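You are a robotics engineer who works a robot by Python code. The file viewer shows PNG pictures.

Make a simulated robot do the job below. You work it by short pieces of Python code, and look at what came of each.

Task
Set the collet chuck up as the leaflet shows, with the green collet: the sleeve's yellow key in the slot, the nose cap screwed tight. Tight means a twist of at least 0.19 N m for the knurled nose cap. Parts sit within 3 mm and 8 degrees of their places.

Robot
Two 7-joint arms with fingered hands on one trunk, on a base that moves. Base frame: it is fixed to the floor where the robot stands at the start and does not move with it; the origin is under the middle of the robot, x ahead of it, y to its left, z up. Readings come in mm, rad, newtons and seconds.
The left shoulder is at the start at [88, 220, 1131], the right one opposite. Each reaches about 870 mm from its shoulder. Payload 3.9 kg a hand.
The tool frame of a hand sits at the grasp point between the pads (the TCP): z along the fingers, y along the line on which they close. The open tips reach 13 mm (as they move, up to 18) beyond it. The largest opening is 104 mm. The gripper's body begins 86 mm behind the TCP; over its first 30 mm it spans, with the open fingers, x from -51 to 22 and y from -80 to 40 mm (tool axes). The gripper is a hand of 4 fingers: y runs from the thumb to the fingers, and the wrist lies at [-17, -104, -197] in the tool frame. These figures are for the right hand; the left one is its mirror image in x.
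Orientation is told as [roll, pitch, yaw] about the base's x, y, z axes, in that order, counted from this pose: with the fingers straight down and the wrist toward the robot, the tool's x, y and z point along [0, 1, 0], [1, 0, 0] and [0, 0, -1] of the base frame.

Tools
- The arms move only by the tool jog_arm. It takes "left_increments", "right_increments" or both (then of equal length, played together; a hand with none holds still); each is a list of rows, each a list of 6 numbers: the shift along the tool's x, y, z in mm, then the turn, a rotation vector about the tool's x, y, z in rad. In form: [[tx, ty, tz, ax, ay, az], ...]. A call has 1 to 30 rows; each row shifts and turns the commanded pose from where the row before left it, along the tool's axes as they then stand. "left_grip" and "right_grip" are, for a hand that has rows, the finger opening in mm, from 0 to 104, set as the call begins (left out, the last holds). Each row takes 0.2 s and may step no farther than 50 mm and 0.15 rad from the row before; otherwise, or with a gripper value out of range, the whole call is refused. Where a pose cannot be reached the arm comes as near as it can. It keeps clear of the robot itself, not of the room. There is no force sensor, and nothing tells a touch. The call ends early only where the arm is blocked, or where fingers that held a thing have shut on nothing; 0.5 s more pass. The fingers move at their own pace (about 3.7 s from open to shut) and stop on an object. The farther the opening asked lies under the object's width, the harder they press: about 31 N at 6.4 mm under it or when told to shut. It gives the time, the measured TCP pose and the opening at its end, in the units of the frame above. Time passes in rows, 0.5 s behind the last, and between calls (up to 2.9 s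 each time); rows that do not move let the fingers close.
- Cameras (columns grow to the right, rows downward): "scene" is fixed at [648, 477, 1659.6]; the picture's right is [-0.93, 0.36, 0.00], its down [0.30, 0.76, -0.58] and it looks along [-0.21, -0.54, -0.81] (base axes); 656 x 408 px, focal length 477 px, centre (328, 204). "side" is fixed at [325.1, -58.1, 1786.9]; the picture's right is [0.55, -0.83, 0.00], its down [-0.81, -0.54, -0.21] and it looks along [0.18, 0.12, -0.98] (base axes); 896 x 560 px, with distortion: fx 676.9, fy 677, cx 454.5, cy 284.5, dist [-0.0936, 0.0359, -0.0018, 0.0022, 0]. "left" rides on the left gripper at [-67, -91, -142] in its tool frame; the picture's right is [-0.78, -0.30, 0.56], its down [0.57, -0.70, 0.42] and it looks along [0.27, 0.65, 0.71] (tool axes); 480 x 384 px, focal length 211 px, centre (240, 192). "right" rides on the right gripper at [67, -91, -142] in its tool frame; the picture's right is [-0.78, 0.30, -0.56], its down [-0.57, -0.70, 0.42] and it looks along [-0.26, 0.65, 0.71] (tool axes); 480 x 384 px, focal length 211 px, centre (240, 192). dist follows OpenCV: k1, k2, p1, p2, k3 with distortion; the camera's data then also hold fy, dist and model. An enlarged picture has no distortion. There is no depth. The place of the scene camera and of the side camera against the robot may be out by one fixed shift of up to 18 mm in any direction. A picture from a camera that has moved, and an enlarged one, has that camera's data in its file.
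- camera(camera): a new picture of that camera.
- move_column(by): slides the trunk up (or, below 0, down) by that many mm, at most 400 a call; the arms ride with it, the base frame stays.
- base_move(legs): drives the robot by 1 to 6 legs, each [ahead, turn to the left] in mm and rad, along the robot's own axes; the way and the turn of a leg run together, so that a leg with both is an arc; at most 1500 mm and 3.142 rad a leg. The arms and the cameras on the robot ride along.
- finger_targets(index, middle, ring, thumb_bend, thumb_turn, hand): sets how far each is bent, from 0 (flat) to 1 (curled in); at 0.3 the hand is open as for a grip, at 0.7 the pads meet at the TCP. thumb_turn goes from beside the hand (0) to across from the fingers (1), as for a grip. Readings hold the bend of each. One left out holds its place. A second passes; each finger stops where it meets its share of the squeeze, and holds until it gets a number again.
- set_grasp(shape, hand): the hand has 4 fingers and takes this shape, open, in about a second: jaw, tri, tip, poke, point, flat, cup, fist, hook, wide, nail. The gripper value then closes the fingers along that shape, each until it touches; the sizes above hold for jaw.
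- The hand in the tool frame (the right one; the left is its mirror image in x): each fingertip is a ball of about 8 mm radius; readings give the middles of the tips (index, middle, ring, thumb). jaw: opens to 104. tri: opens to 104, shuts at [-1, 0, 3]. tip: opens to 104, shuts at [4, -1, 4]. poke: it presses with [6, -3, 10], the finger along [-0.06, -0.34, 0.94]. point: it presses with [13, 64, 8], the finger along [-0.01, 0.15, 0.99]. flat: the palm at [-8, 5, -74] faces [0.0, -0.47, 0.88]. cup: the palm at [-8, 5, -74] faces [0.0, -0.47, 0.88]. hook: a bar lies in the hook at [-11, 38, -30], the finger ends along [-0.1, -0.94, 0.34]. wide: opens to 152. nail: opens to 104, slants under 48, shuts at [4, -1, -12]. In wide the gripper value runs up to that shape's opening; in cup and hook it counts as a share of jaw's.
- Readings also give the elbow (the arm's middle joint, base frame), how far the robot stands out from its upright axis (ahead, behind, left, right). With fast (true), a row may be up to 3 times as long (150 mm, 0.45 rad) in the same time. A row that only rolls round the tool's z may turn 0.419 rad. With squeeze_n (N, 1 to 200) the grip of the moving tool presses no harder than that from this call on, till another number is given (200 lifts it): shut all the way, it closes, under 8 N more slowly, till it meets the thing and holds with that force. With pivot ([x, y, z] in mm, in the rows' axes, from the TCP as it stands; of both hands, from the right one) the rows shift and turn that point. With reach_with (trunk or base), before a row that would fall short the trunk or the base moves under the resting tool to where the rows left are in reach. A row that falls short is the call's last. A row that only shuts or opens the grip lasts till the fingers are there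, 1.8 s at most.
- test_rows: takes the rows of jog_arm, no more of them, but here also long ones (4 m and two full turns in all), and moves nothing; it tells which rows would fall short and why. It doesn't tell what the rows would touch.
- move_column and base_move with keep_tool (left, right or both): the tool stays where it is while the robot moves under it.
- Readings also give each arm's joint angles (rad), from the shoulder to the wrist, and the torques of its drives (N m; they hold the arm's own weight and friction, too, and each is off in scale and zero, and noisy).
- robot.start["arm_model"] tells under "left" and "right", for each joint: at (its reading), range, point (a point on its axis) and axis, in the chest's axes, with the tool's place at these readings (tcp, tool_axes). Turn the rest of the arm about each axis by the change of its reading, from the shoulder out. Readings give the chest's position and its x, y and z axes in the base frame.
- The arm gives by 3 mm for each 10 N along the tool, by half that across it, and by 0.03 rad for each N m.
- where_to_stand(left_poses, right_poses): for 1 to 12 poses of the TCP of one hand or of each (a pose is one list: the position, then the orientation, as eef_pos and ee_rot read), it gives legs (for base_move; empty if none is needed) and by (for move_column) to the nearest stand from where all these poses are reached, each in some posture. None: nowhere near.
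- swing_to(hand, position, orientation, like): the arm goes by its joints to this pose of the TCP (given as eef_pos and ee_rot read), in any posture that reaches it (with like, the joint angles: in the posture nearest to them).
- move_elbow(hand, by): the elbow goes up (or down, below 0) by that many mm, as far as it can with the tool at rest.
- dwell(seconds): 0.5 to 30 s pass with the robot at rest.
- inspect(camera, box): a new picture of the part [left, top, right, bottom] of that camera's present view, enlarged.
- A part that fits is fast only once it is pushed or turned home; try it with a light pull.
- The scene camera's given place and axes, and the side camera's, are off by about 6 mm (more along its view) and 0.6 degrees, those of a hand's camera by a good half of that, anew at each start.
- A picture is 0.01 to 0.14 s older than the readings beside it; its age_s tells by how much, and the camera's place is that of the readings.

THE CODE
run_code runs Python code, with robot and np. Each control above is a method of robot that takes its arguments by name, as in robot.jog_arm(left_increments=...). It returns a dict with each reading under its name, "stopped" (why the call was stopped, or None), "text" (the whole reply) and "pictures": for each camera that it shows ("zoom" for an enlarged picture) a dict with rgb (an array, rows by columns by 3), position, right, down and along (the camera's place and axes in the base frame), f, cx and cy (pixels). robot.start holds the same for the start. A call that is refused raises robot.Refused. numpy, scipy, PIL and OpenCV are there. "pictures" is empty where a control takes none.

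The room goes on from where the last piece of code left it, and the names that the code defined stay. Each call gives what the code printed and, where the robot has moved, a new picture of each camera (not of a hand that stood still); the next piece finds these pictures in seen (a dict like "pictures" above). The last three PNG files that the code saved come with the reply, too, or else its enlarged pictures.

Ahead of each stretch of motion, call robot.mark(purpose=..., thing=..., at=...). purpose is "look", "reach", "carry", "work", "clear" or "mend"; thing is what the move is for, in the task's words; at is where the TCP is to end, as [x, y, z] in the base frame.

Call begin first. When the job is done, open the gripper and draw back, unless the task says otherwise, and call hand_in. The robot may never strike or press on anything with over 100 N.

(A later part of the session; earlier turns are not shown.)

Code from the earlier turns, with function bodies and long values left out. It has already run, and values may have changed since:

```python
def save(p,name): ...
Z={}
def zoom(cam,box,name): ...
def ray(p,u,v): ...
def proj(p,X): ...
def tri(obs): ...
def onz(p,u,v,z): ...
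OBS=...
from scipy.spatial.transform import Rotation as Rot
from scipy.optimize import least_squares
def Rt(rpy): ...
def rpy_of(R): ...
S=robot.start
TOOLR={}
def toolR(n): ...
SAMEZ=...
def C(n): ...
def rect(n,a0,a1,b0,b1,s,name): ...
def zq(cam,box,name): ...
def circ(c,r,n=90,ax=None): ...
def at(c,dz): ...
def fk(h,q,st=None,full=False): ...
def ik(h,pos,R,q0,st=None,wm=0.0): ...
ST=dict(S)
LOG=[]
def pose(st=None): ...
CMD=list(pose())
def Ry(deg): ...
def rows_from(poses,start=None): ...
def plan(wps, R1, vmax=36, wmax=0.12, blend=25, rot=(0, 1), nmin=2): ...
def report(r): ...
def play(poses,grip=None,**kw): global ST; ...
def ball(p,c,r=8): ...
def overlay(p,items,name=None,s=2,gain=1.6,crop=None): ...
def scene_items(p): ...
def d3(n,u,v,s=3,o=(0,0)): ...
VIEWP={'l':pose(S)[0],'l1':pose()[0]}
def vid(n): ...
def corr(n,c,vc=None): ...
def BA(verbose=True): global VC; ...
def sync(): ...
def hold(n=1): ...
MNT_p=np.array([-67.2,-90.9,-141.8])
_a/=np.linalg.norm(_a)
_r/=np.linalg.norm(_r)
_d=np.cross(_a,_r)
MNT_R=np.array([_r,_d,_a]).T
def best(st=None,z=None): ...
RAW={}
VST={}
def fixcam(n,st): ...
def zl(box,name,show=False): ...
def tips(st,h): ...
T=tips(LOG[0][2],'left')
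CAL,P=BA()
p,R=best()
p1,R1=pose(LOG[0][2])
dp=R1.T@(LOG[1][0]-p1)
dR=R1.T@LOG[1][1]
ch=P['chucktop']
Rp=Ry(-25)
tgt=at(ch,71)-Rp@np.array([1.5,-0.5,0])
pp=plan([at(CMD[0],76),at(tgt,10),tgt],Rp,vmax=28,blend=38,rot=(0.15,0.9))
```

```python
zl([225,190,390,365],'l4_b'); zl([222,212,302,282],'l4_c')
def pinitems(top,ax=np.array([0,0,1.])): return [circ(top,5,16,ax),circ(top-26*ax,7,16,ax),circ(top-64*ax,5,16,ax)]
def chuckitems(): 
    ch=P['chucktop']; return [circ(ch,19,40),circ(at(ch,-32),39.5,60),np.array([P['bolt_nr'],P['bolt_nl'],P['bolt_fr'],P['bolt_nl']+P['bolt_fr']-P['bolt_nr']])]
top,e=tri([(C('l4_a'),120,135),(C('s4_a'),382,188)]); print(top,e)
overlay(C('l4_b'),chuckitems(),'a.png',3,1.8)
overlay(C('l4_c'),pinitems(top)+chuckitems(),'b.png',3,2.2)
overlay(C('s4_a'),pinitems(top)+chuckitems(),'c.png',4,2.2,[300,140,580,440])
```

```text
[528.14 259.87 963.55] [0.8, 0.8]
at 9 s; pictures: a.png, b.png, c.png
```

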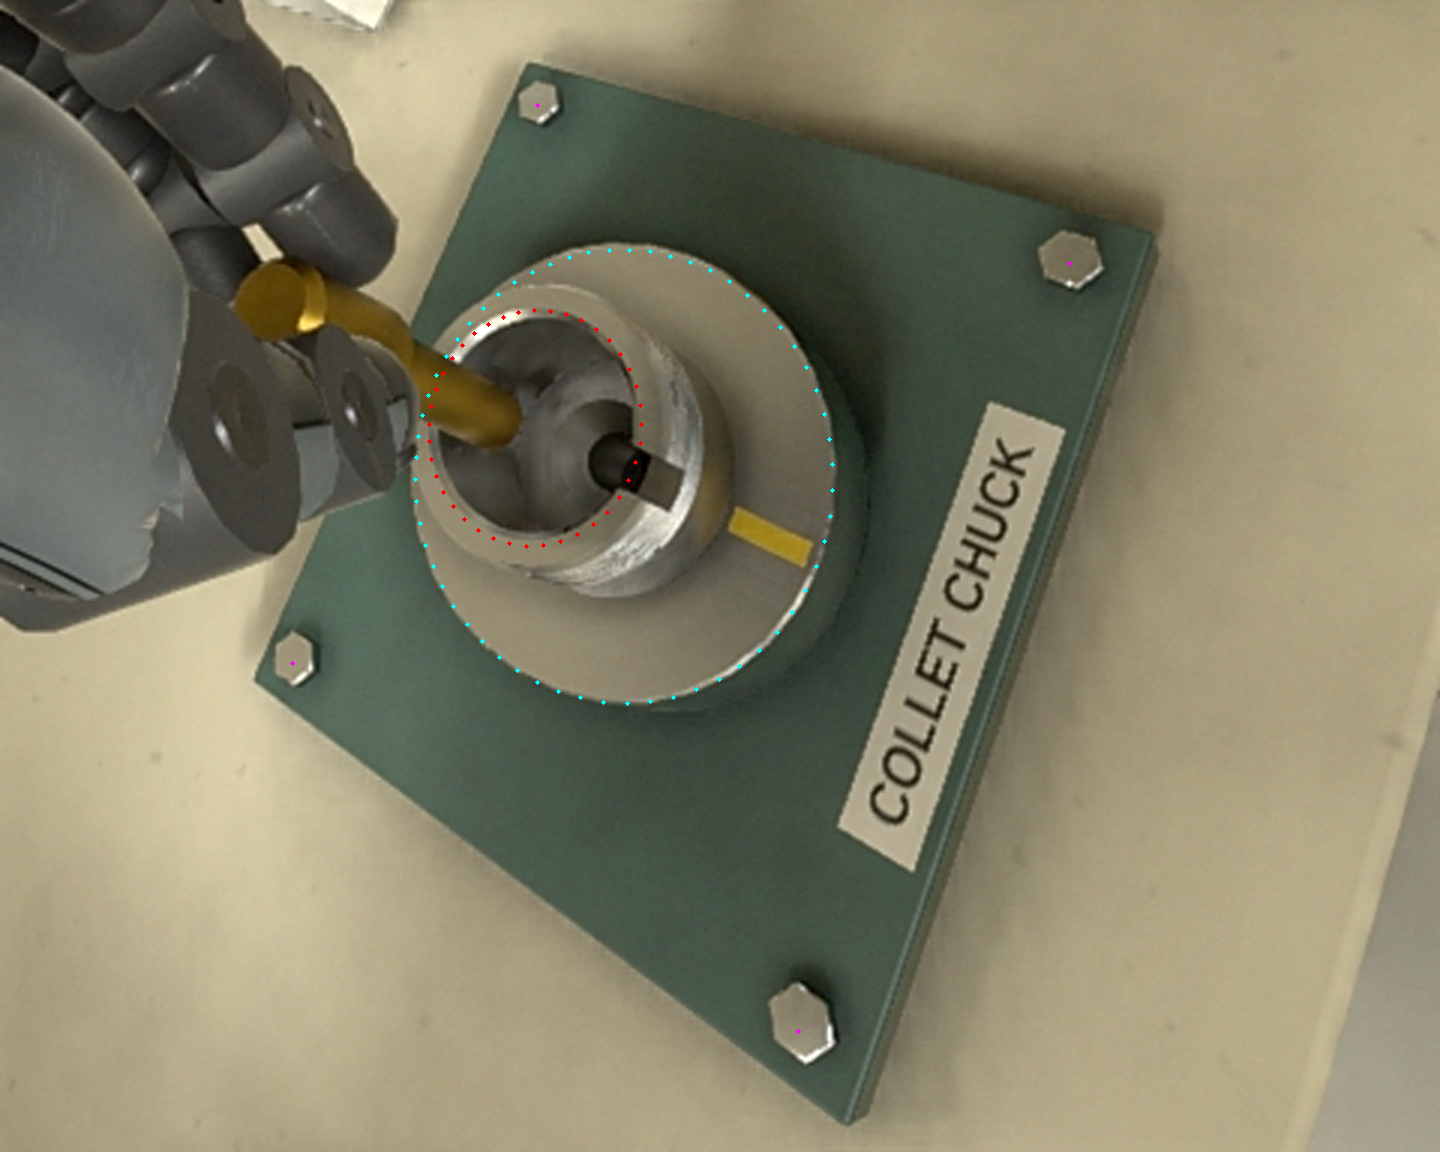

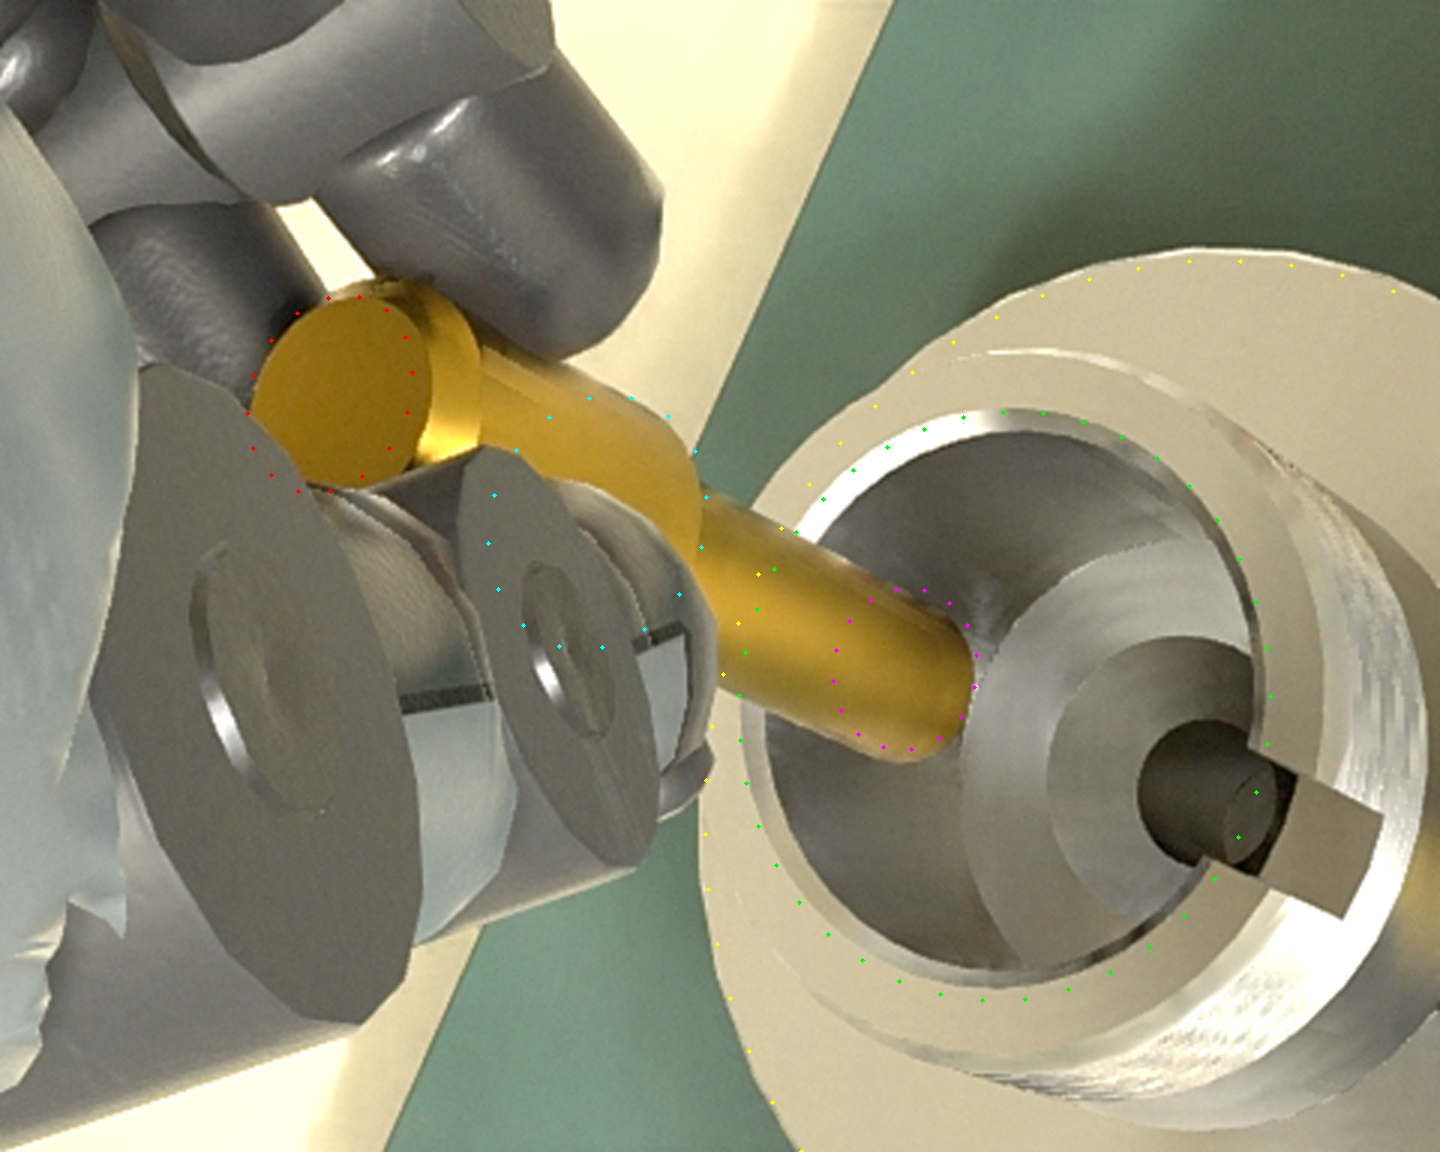

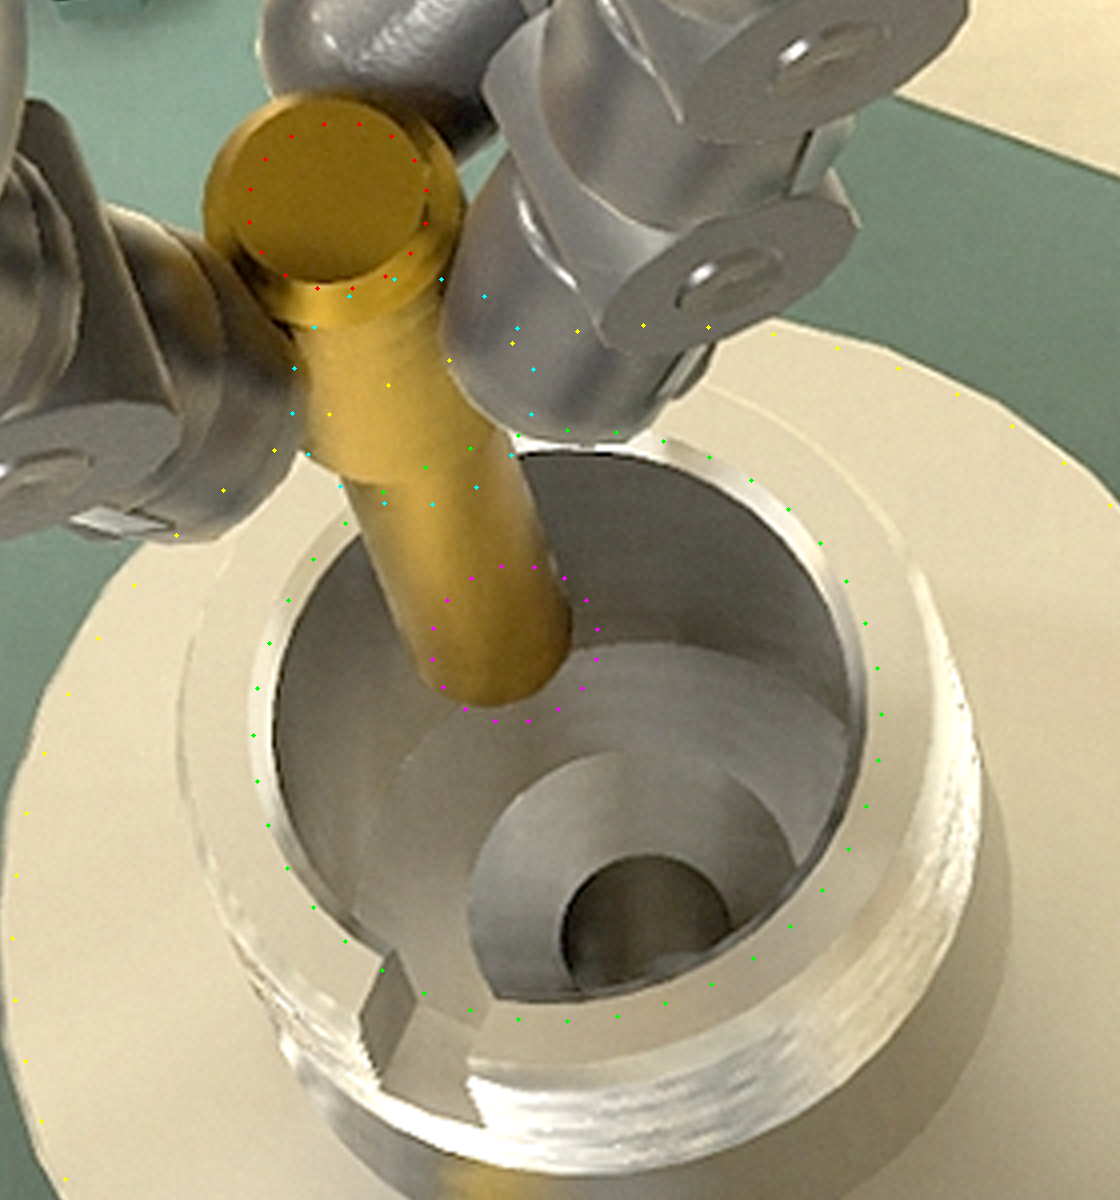

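```python
from scipy.ndimage import map_coordinates, gaussian_filter
def edges(p,c,r,ax=None,sign=0,w=5,n=120,arc=None,ch=None,thr=1.0):
    im=p['rgb'].astype(float); g=gaussian_filter(im.mean(2) if ch is None else im@np.array(ch,float),0.8)
    uv=proj(p,circ(c,r,n,ax)); tg=np.roll(uv,-1,0)-np.roll(uv,1,0); nr=np.c_[tg[:,1],-tg[:,0]]; nr/=np.linalg.norm(nr,axis=1)[:,None]
    nr*=np.sign(((uv-uv.mean(0))*nr).sum(1))[:,None]; s=np.arange(-w,w+.01,.25); out=[]
    for i in range(n):
        a=360*i/n
        if arc and not any((a-a0)%360<=(a1-a0) for a0,a1 in arc): continue
        q=uv[i]+s[:,None]*nr[i]
        if q.min()<1 or q[:,0].max()>g.shape[1]-2 or q[:,1].max()>g.shape[0]-2: continue
        d=np.gradient(map_coordinates(g,[q[:,1],q[:,0]],order=3),s); d=np.abs(d) if sign==0 else d*sign
        j=d.argmax()
        if 0<j<len(s)-1 and d[j]>thr: out.append(q[j])
    return np.array(out).reshape(-1,2)
def radial(p,E,c,ax=None):
    ax=np.array([0,0,1.]) if ax is None else ax/np.linalg.norm(ax)
    d=p['along']+np.outer((E[:,0]-p['cx'])/p['f'],p['right'])+np.outer((E[:,1]-p['cy'])/p['f'],p['down'])
    X=p['position']+d*(((c-p['position'])@ax)/(d@ax))[:,None]; return np.linalg.norm(X-c,axis=1)
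def fit1(n,c,r,**kw):
    p=C(n); c=np.array(c,float)
    for it in range(2):
        E=edges(p,c,r,**kw)
        s=least_squares(lambda x: radial(p,E,np.r_[x[:2],c[2]])-x[2],np.r_[c[:2],r],loss='cauchy',f_scale=0.12); c=np.r_[s.x[:2],c[2]]; r=s.x[2]; kw['w']=2.5
    print(n,c,round(r,2),len(E),round(float(np.median(abs(s.fun))),3)); return c,r
OBS['bolt_fr'].append(d3('l4_b',537,101));OBS['bolt_nr'].append(d3('l4_b',1069,259));OBS['bolt_nl'].append(d3('l4_b',801,1022))
OBS['bolt_fl']=[d3('l4_b',294,658),('s_chuck',318.5,51.5)]; SAMEZ[0].append('bolt_fl')
o=[]
for n in ['s_chuck','c_chuck','l_chuck2','l4_c']:
    c,r_=fit1(n,at(P['chucktop'],-1.3),17.6,sign=1,w=5); o.append((n,*proj(C(n),at(c,1.3))))
OBS['chucktop']=o
OBS['pin4']=[d3('l4_c',341,392),d3('s4_a',330,189,4,(300,140))]
CAL,P=BA(False); print(P['pin4'], np.mean([P[k] for k in SAMEZ[0]],0))
print('tip',tri([(C('l4_c'),*d3('',902,685)[1:]),(C('s4_a'),*d3('',491,629,4,(300,140))[1:])]))
zt=P['pin4'][2]-64.5
print(onz(C('l4_c'),*d3('',902,685)[1:],zt),onz(C('s4_a'),*d3('',491,629,4,(300,140))[1:],zt)); print(best())
```

```text
s_chuck [529.23 259.77 884.6 ] 17.84 107 0.082
c_chuck [528.98 259.2  884.6 ] 17.5 84 0.011
l_chuck2 [528.99 259.41 884.6 ] 17.9 115 0.126
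l4_c [529.   258.76 884.6 ] 17.87 89 0.115
s [-1.63  0.84 -1.04] [ 0.33 -0.07  0.41] [3.79 3.78 3.5 ]
c [-0.85 -3.04 -0.53] [-0.21 -0.22  0.15] [3.76 3.83 3.51]
l [ 0.89  2.92 -1.63] [0.11 0.11 0.06] [0.71 0.72 0.87]
r [ 1.51 -0.41 -0.33] [-0.04  0.3  -0.08] [1.73 1.49 1.44]
l [ 0.06  0.1  -0.1 ] [ 0.02 -0.    0.01]
l1 [-0.2  -0.27 -0.09] [-0.01  0.   -0.01]
l2 [ 0.22 -0.04  0.17] [ 0.  0. -0.]
l4 [-0.02  0.23  0.16] [-0.    0.02 -0.01]
[-9.78 -7.31 -5.46] 43.12240555608072
chucktop [529.02 258.86 886.45] [0.68 0.51 1.14] [(-0.5, 0.4), (0.5, 0.4), (0.0, -0.4), (-0.0, -0.4)]
green [623.37 -24.   882.29] [0.75 0.58 1.09] [(-0.1, -0.2), (0.3, 1.3), (0.4, 1.0), (0.7, 3.3), (-0.8, -0.7)]
sleeve [ 588.87 -141.16  868.36] [0.81 0.74 1.19] [(-0.3, 0.1), (0.8, -0.5), (0.8, -1.2), (0.5, 0.4)]
cap [567.97 -65.16 871.31] [0.73 0.61 1.16] [(0.0, -0.1), (0.3, -0.4), (0.2, -0.1), (0.5, 0.1)]
l1_a [0.76 0.71]
l1_a [1.73 0.66]
c1_a [-0.83 -2.15]
s1_pin [-3.5  -0.92]
[528.78 260.03 962.58] [529.2  258.99 834.82]
tip (array([528.49, 261.18, 898.34]), [0.0, 0.0])
[528.61 261.2  898.08] [528.57 261.3  898.08]
(array([528.12, 258.29, 958.38]), array([[ 0.42,  0.91, -0.  ],
       [ 0.91, -0.42,  0.  ],
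       [ 0.  , -0.  , -1.  ]]))
at 9 s; pictures: none, as the robot has not moved
```

```python
def corrected(objp,objax,goal,dyaw=0):
    # commanded pose that takes the held point objp to goal and its axis to plumb
    a=np.asarray(objax,float)/np.linalg.norm(objax); v=np.cross(a,[0,0,1.]); Q=Rot.from_rotvec([0,0,np.radians(dyaw)]).as_matrix()@Rot.from_rotvec(v/max(np.linalg.norm(v),1e-9)*np.arccos(a[2])).as_matrix()
    return np.asarray(goal)+Q@(CMD[0]-objp),Q@CMD[1]
ch=np.array([529.1,258.9,886.45])
top=P['pin4']; tip=np.array([528.55,261.2,898.2])
pg,Rg=corrected(top,top-tip,np.r_[ch[:2],903.8]); print(pg,np.degrees(rpy_of(Rg)))
r=play(plan([at(pg,32),pg],Rg,vmax=11,rot=(0,0.45)))
zl([200,190,310,290],'l5_a',True); zoom('side',[285,120,425,215],'s5_a')
```

```text
[529.19 256.37 898.17] [ -0.86  -0.63 -25.  ]
t 11.2 stopped None pos [529.5 257.8 899. ] rpy [ -0.86  -0.69 -24.87] err [0.31 1.43 0.83] [-0.03 -0.05  0.13]
 w 4.2 tips [[-6.6, 9.6, 3.9], [10.4, 7.5, 4.1], [29.6, -4.6, -63.4], [-0.3, -13.2, 2.4]] bend [0.69, 0.7, 1.0, 0.66, 1.0]
 q [0.199, 1.178, -0.208, 2.234, 1.059, -1.171, 0.354] tau [10.78, 7.63, 9.38, 2.79, -1.19, 0.89, 0.02] elbow [139.7, 485.0, 1014.1] chest [0.7, 0.1, 1120.9]
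l5_a (384, 480, 3) 811.4 182.4 7.7
s5_a (563, 896, 3) 3944.9 1034.1 968.6
at 11 s; pictures: scene, left, side, l5_a.png, s5_a.png
```

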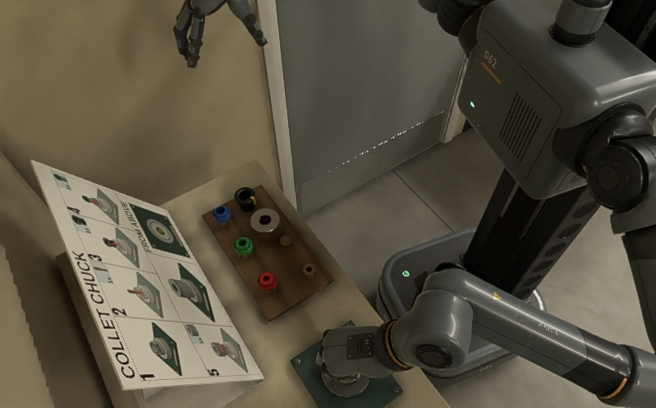

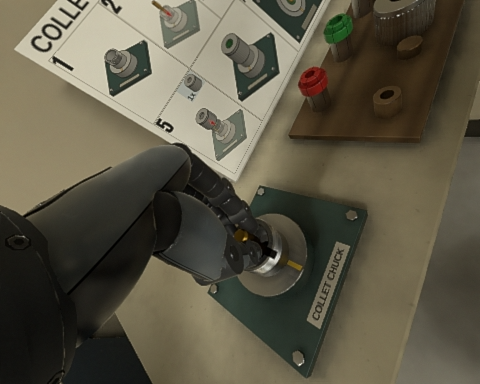

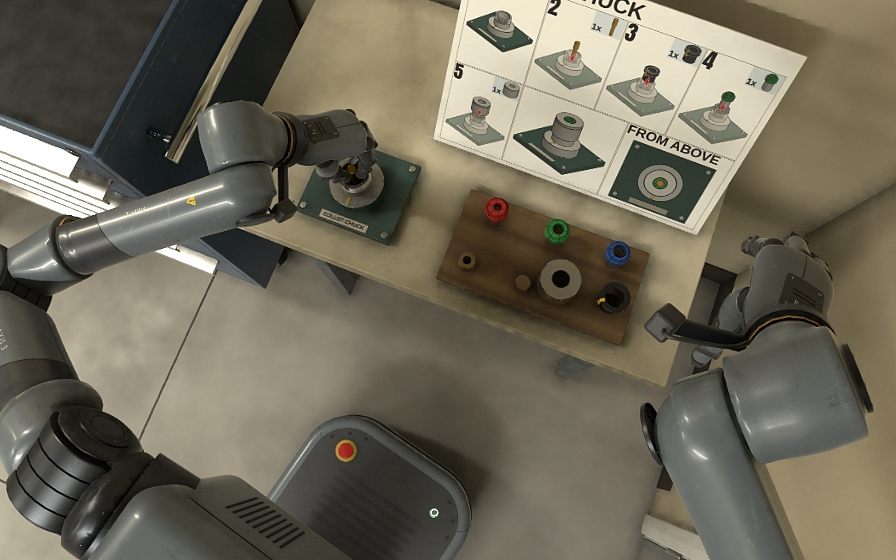

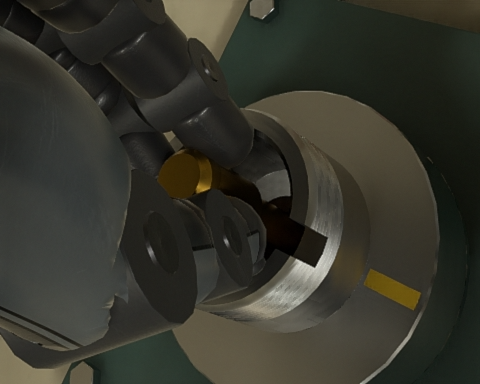

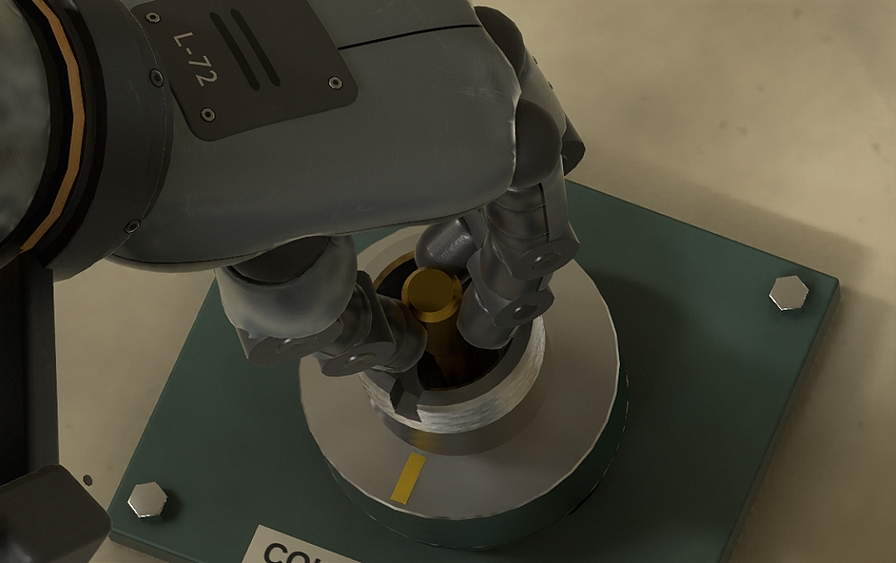

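```python
print(tri([(C('l5_a'),179,175),(C('s5_a'),431,290)]))
robot.mark(purpose='clear',thing='brass pin',at=[529,258,900])
r=play(hold(1),grip=18)
zl([200,190,310,290],'l6_a',True); zoom('side',[285,120,425,215],'s6_a')
```

```text
(array([529.78, 258.58, 903.46]), [0.1, 0.1])
t 12.7 stopped None pos [529.9 255.2 902.2] rpy [ -0.86  -1.03 -24.98] err [ 0.71 -1.17  4.03] [-0.17 -0.37  0.01]
 w 19.2 tips [[-8.0, 18.7, 4.2], [11.8, 18.3, 4.2], [30.1, -7.3, -53.8], [-0.1, -17.4, 1.7]] bend [0.62, 0.62, 0.95, 0.63, 1.0]
 q [0.202, 1.178, -0.208, 2.234, 1.059, -1.169, 0.354] tau [8.0, 8.38, 8.04, 2.87, -0.51, 0.18, -0.05] elbow [141.2, 485.8, 1014.1] chest [0.6, -0.3, 1121.0]
l6_a (384, 480, 3) 811.4 182.4 7.7
s6_a (563, 896, 3) 3944.9 1034.1 968.6
at 13 s; pictures: scene, left, side, l6_a.png, s6_a.png
```

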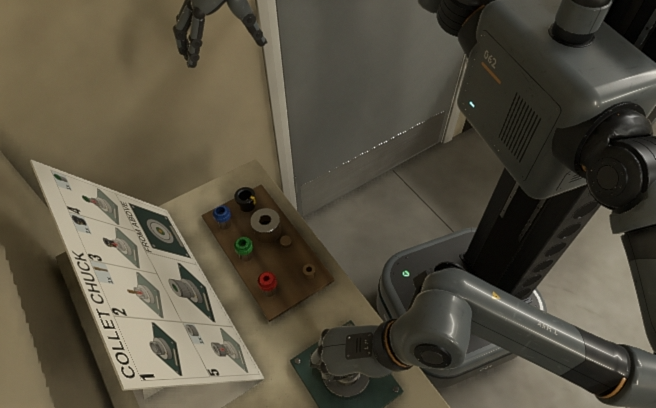

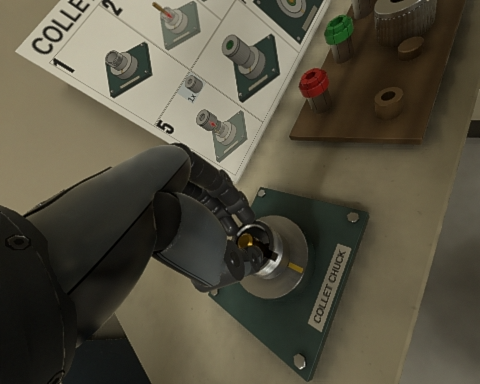

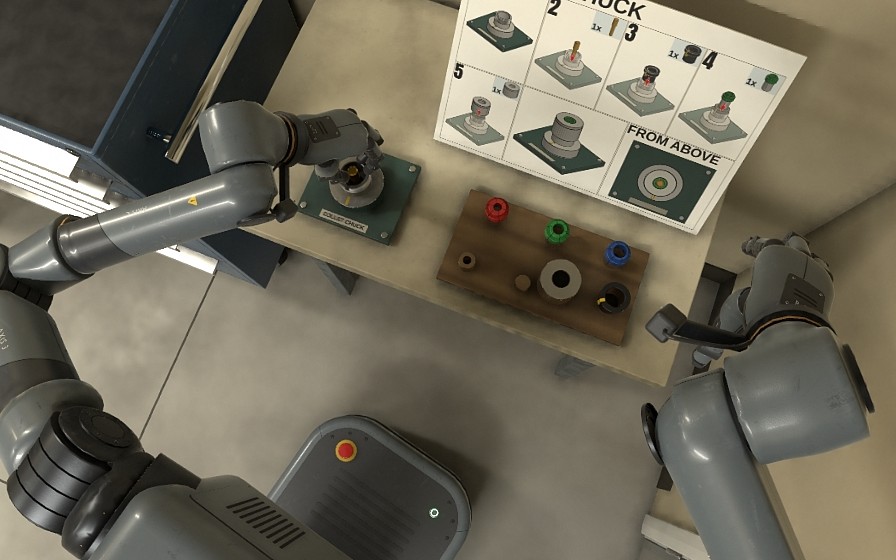

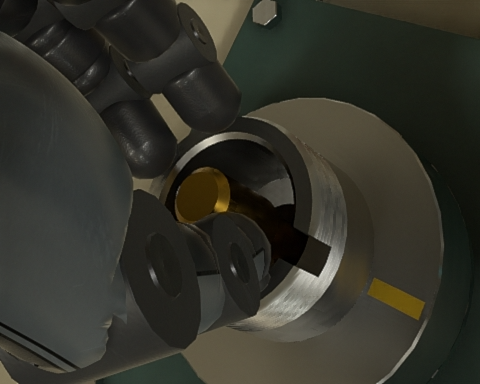

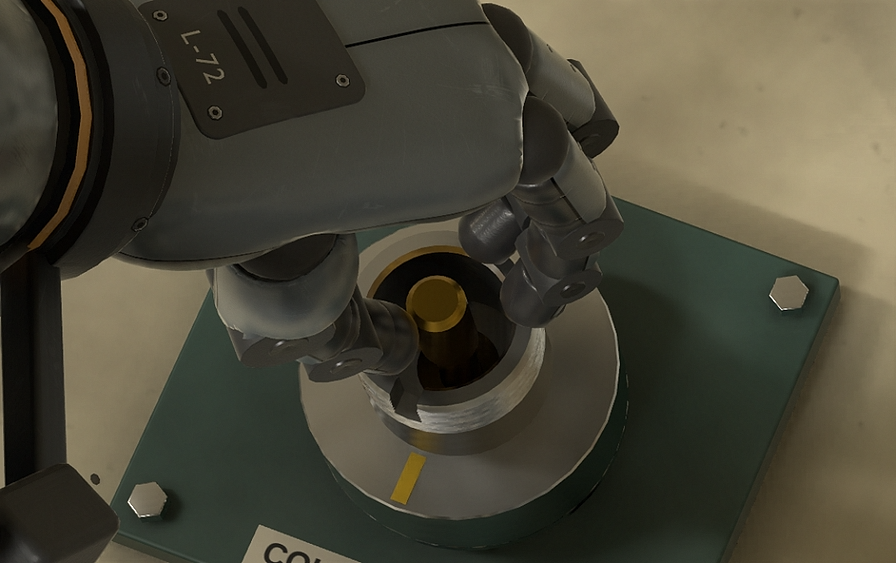

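```python
print(tri([(C('l6_a'),197,194),(C('s6_a'),435,298)]))
Rs=Ry(-104); gs=at(P['sleeve'],-1.8)-Rs@np.array([1.0,0,0])
pp=plan([at(CMD[0],48),at(gs,72),at(gs,36)],Rs,vmax=42,blend=32,rot=(0.05,0.92))
t=robot.test_rows(left_increments=rows_from(pp+[(gs,Rs)]))['text']; print(len(pp),t)
if t.startswith('every row'):
    robot.mark(purpose='reach',thing='sleeve',at=[589,-141,867])
    r=play(pp,grip=55)
    zl([195,180,330,300],'l7_a',True); zoom('side',[530,230,670,335],'s7_a'); zoom('side',[285,120,425,215],'s7_b')
```

```text
(array([529.97, 258.46, 897.79]), [0.3, 0.3])
19 every row is in reach
left fingertips at the last pose, as now bent (base frame): [[576.0, -156.0, 864.0], [594.0, -161.0, 864.0], [619.0, -141.0, 922.0], [592.0, -124.0, 866.0]]
t 17.0 stopped None pos [ 588.1 -140.8  904.3] rpy [  -0.17    0.   -103.82] err [0.2  0.12 1.74] [0.04 0.17 0.18]
 w 54.7 tips [[-10.2, 35.3, 3.9], [11.3, 35.0, 4.0], [30.1, -7.3, -53.8], [0.0, -36.5, 3.4]] bend [0.49, 0.49, 0.95, 0.48, 1.0]
 q [1.262, 0.194, -0.794, 1.1, 1.52, -1.393, -0.833] tau [20.31, 3.41, 8.12, 4.51, -0.42, 0.66, 0.03] elbow [367.6, 188.7, 1056.7] chest [0.7, -0.2, 1120.9]
l7_a (384, 480, 3) 676.1 168.0 38.4
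s7_a (563, 896, 3) 3602.3 -331.1 291.6
s7_b (563, 896, 3) 3944.9 1034.1 968.6
at 17 s; pictures: scene, left, side, l7_a.png, s7_a.png, s7_b.png
```

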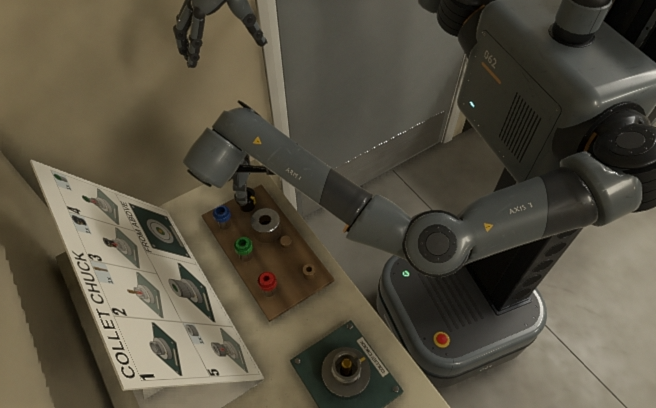

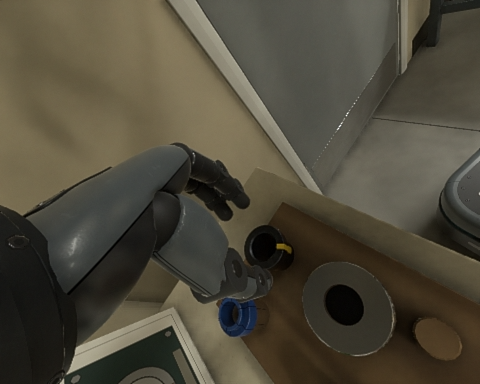

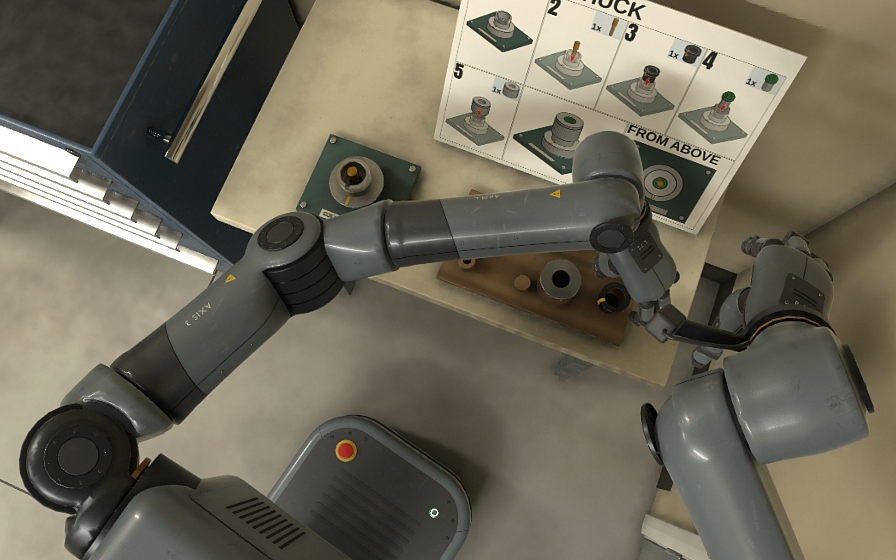

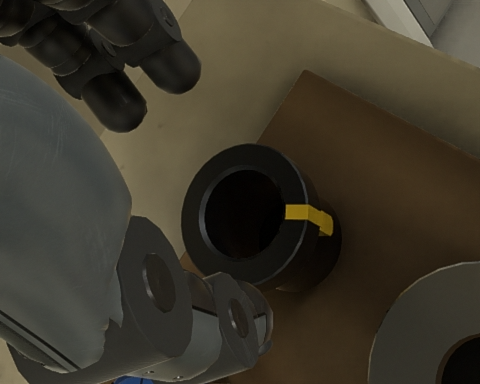

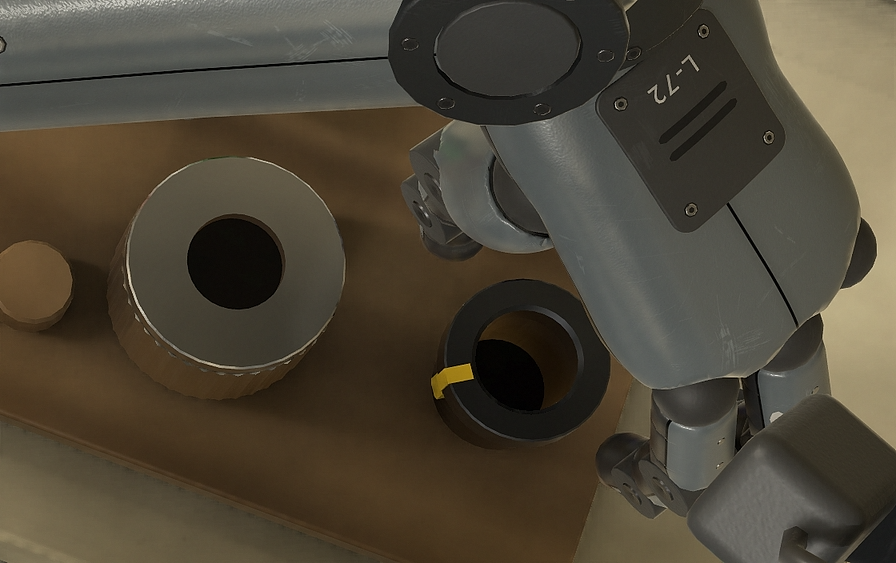

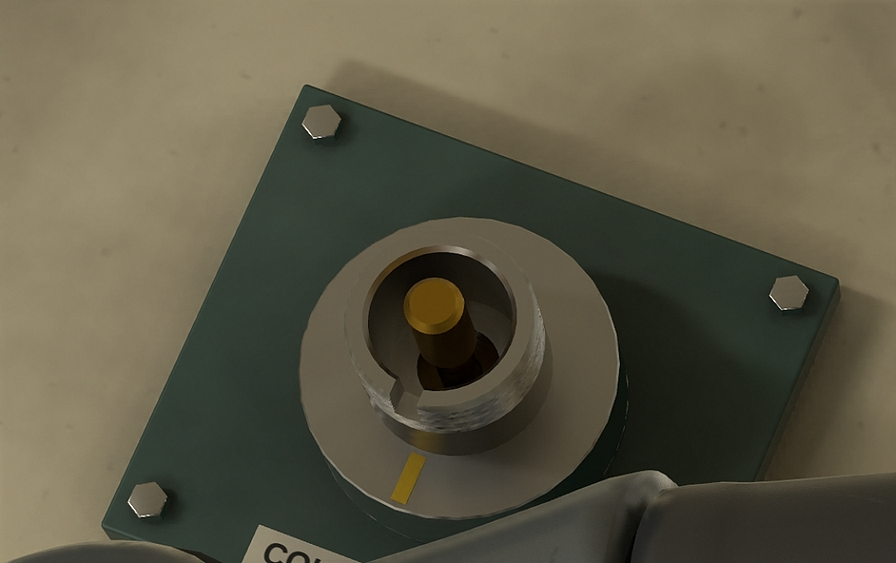

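```python
zq('scene',[290,320,400,408],'c7_b')
o=[]
for n in ['s7_b','c7_b']:
    c,_=fit1(n,[529.4,259,896],5.2,w=3.5); o.append((C(n),*proj(C(n),c)))
print('pin top',tri(o))
zl([225,210,305,280],'l7_c'); zl([285,250,410,365],'l7_d')
for n in ['l7_c','s7_a','r_sleeve','c_b2','l1_b']: fit1(n,at(P['sleeve'],-1),13.5,w=6)
for n in ['l7_d','s7_a','l1_b','r_b']: fit1(n,P['cap'],12.5,w=6,sign=1)
it=[circ(P['sleeve'],14.6,40),circ(P['sleeve'],20.6,40),circ(at(P['sleeve'],-10),21.5,40),circ(at(P['sleeve'],-39),17,40)]
overlay(C('l7_c'),it,'a.png',3,3); overlay(C('s7_a'),it,'b.png',4,3,[410,260,630,470]); overlay(C('c7_b'),[circ([529.1,258.9,896],5.2,20)],'c.png',4,2,[240,110,430,330])
```

```text
s7_b [529.27 259.36 896.  ] 5.5 95 0.025
c7_b [528.84 258.56 896.  ] 5.49 97 0.036
pin top (array([529.  , 258.88, 897.26]), [0.0, 0.0])
l7_c [ 588.41 -141.38  867.36] 13.29 120 0.011
s7_a [ 589.04 -141.16  867.36] 13.22 114 0.037
r_sleeve [ 588.22 -141.33  867.36] 13.6 105 0.091
c_b2 [ 589.1  -141.65  867.36] 13.22 119 0.095
l1_b [ 589.74 -141.59  867.36] 13.17 120 0.025
l7_d [567.38 -64.77 871.31] 12.73 118 0.009
s7_a [568.18 -65.07 871.31] 12.7 117 0.031
l1_b [568.44 -64.96 871.31] 12.64 120 0.004
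r_b [567.88 -65.16 871.31] 12.45 120 0.007
at 17 s; pictures: a.png, b.png, c.png
```

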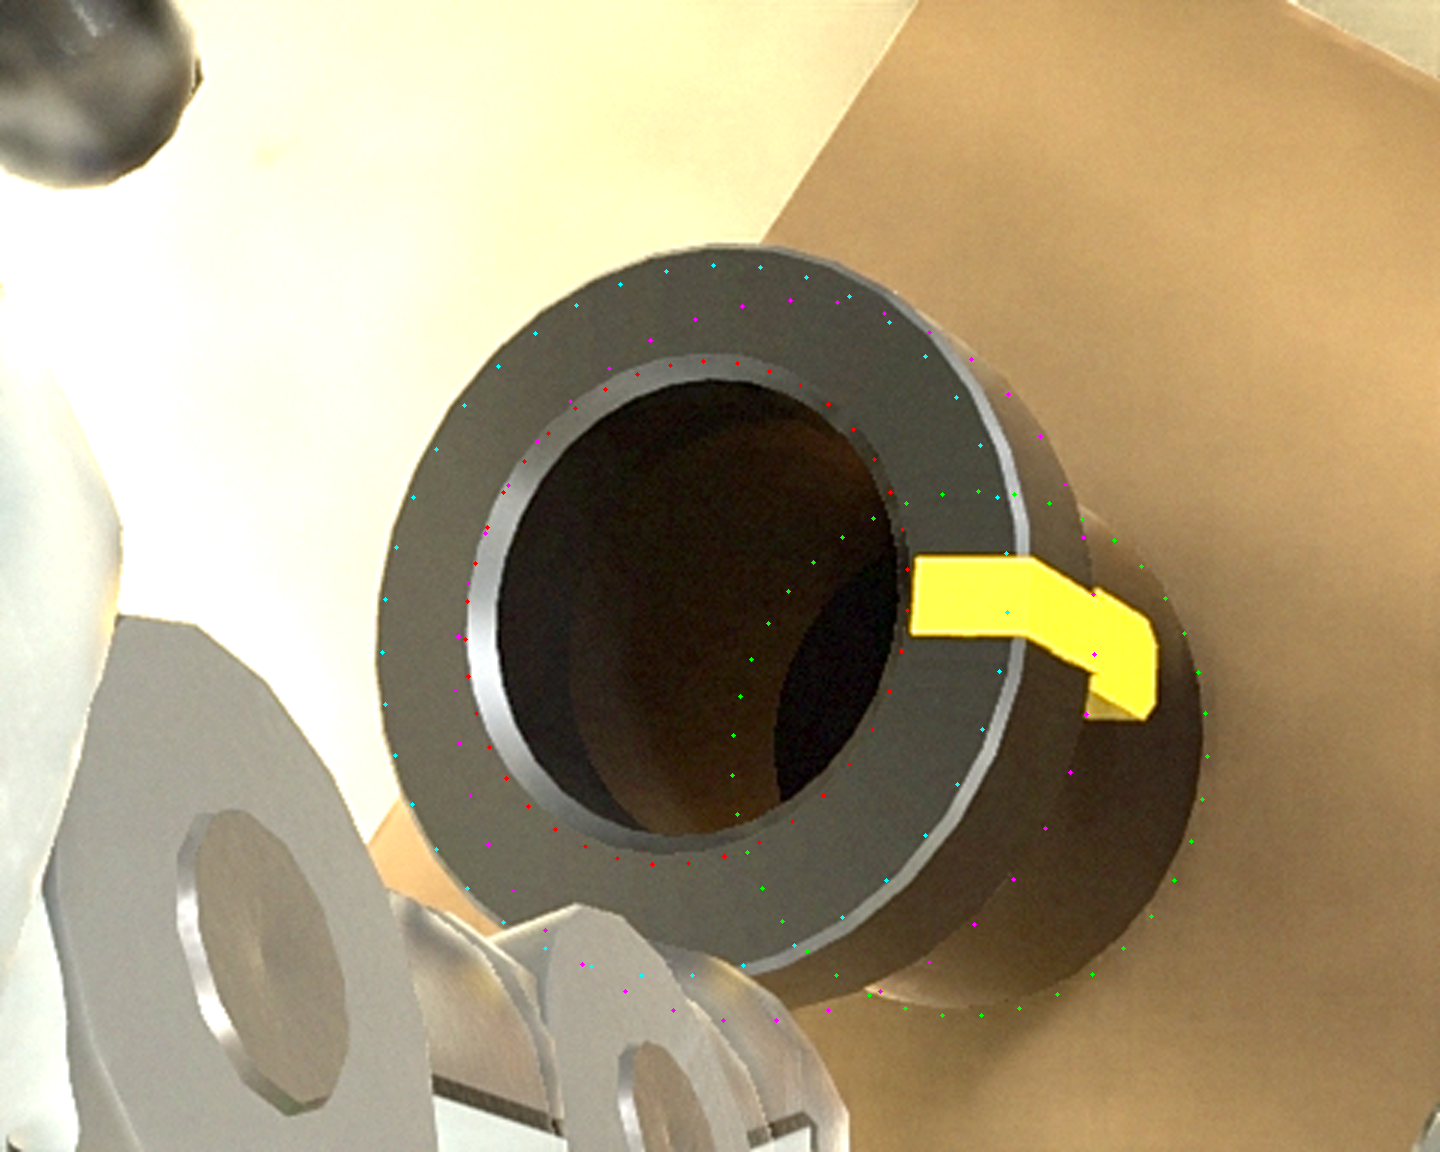

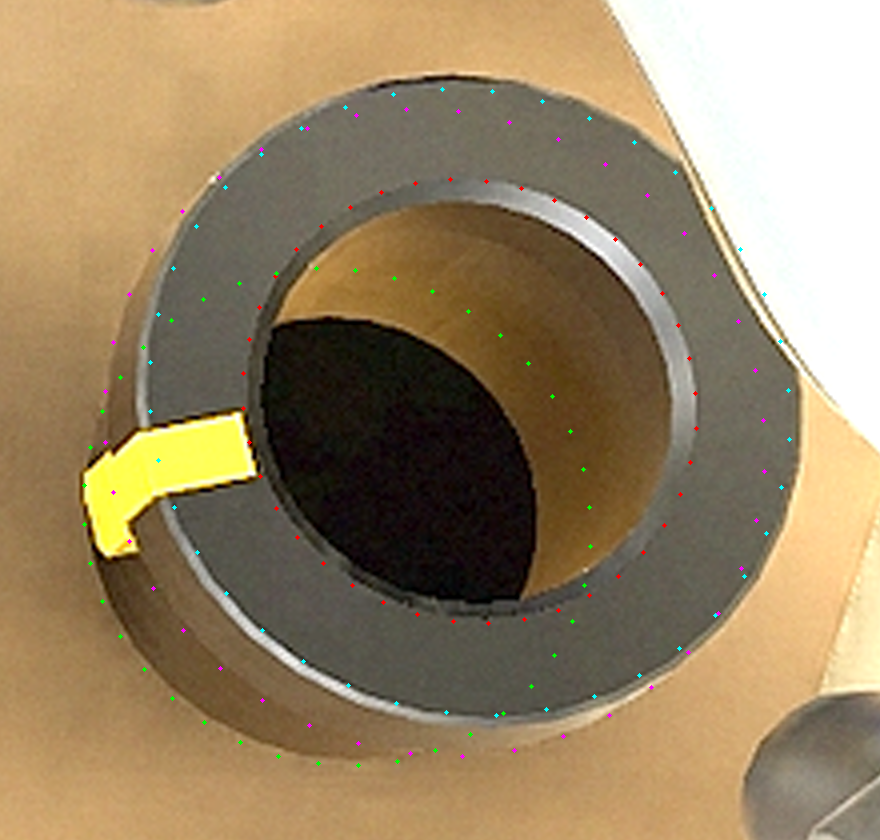

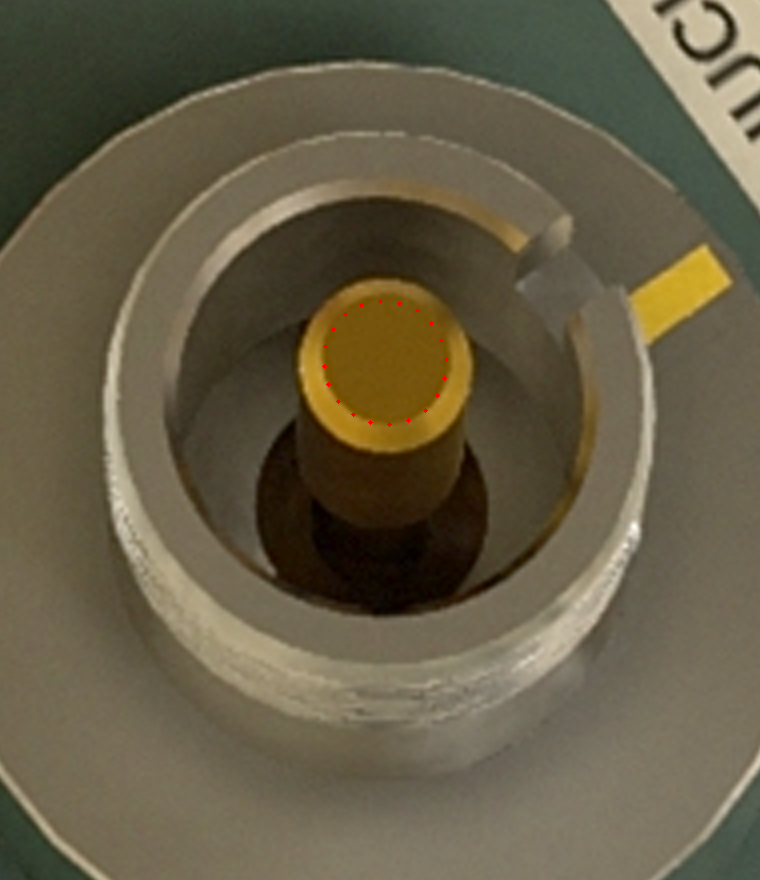

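```python
def wrench(st,st0):
    pos,R,pts,axs=fk('left',st['left_joint angles'],st,True)
    J=np.c_[np.cross(axs,(pos-pts)/1000),axs]; d=np.array(st['left_joint torques'])-st0['left_joint torques']
    w=1/np.array([.15,.15,.1,.1,.04,.04,.03]); x=np.linalg.lstsq(J*w[:,None],d*w,rcond=None)[0]; return x
print('pin release wrench',wrench(LOG[5][2],LOG[4][2]))
p,R=best(); print(p-CMD[0])
want=np.array([588.45,-141.35,867.7])-Rs@np.array([0.8,0,0]); g=CMD[0]+want-p; print(g)
r=play(plan([g],Rs,vmax=13))
zl([190,170,320,310],'l8_a'); zq('side',[560,245,680,335],'s8_a'); zq('scene',[200,160,300,230],'c8_a'); zq('right',[85,195,185,280],'r8_a')
def its(p):
    T=tips(ST,'left'); return [circ(P['sleeve'],14.6,40),ball(p,T[0]),ball(p,T[1]),ball(p,T[3])]
overlay(C('l8_a'),its(C('l8_a')),'a.png',2,2.2);overlay(C('c8_a'),its(C('c8_a')),'b.png',2,2.5);overlay(C('r8_a'),its(C('r8_a')),'c.png',2,2.5)
```

```text
pin release wrench [-8.66  4.31 -2.57 -0.89 -0.91 -0.2 ]
[0.2  0.11 1.71]
[ 587.47 -141.26  865.99]
t 18.2 stopped None pos [ 587.2 -141.   867.3] rpy [  -0.29    0.   -103.82] err [-0.27  0.26  1.31] [0.07 0.28 0.18]
 w 54.7 tips [[-10.2, 35.3, 3.9], [11.3, 35.0, 4.0], [30.1, -7.3, -53.8], [0.0, -36.5, 3.4]] bend [0.49, 0.49, 0.95, 0.48, 1.0]
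 q [1.218, 0.169, -0.819, 1.066, 1.496, -1.351, -0.878] tau [20.85, 1.97, 7.96, 4.31, -0.33, 0.63, -0.05] elbow [361.0, 186.2, 1041.4] chest [0.7, -0.1, 1120.9]
at 18 s; pictures: scene, left, side, a.png, b.png, c.png
```

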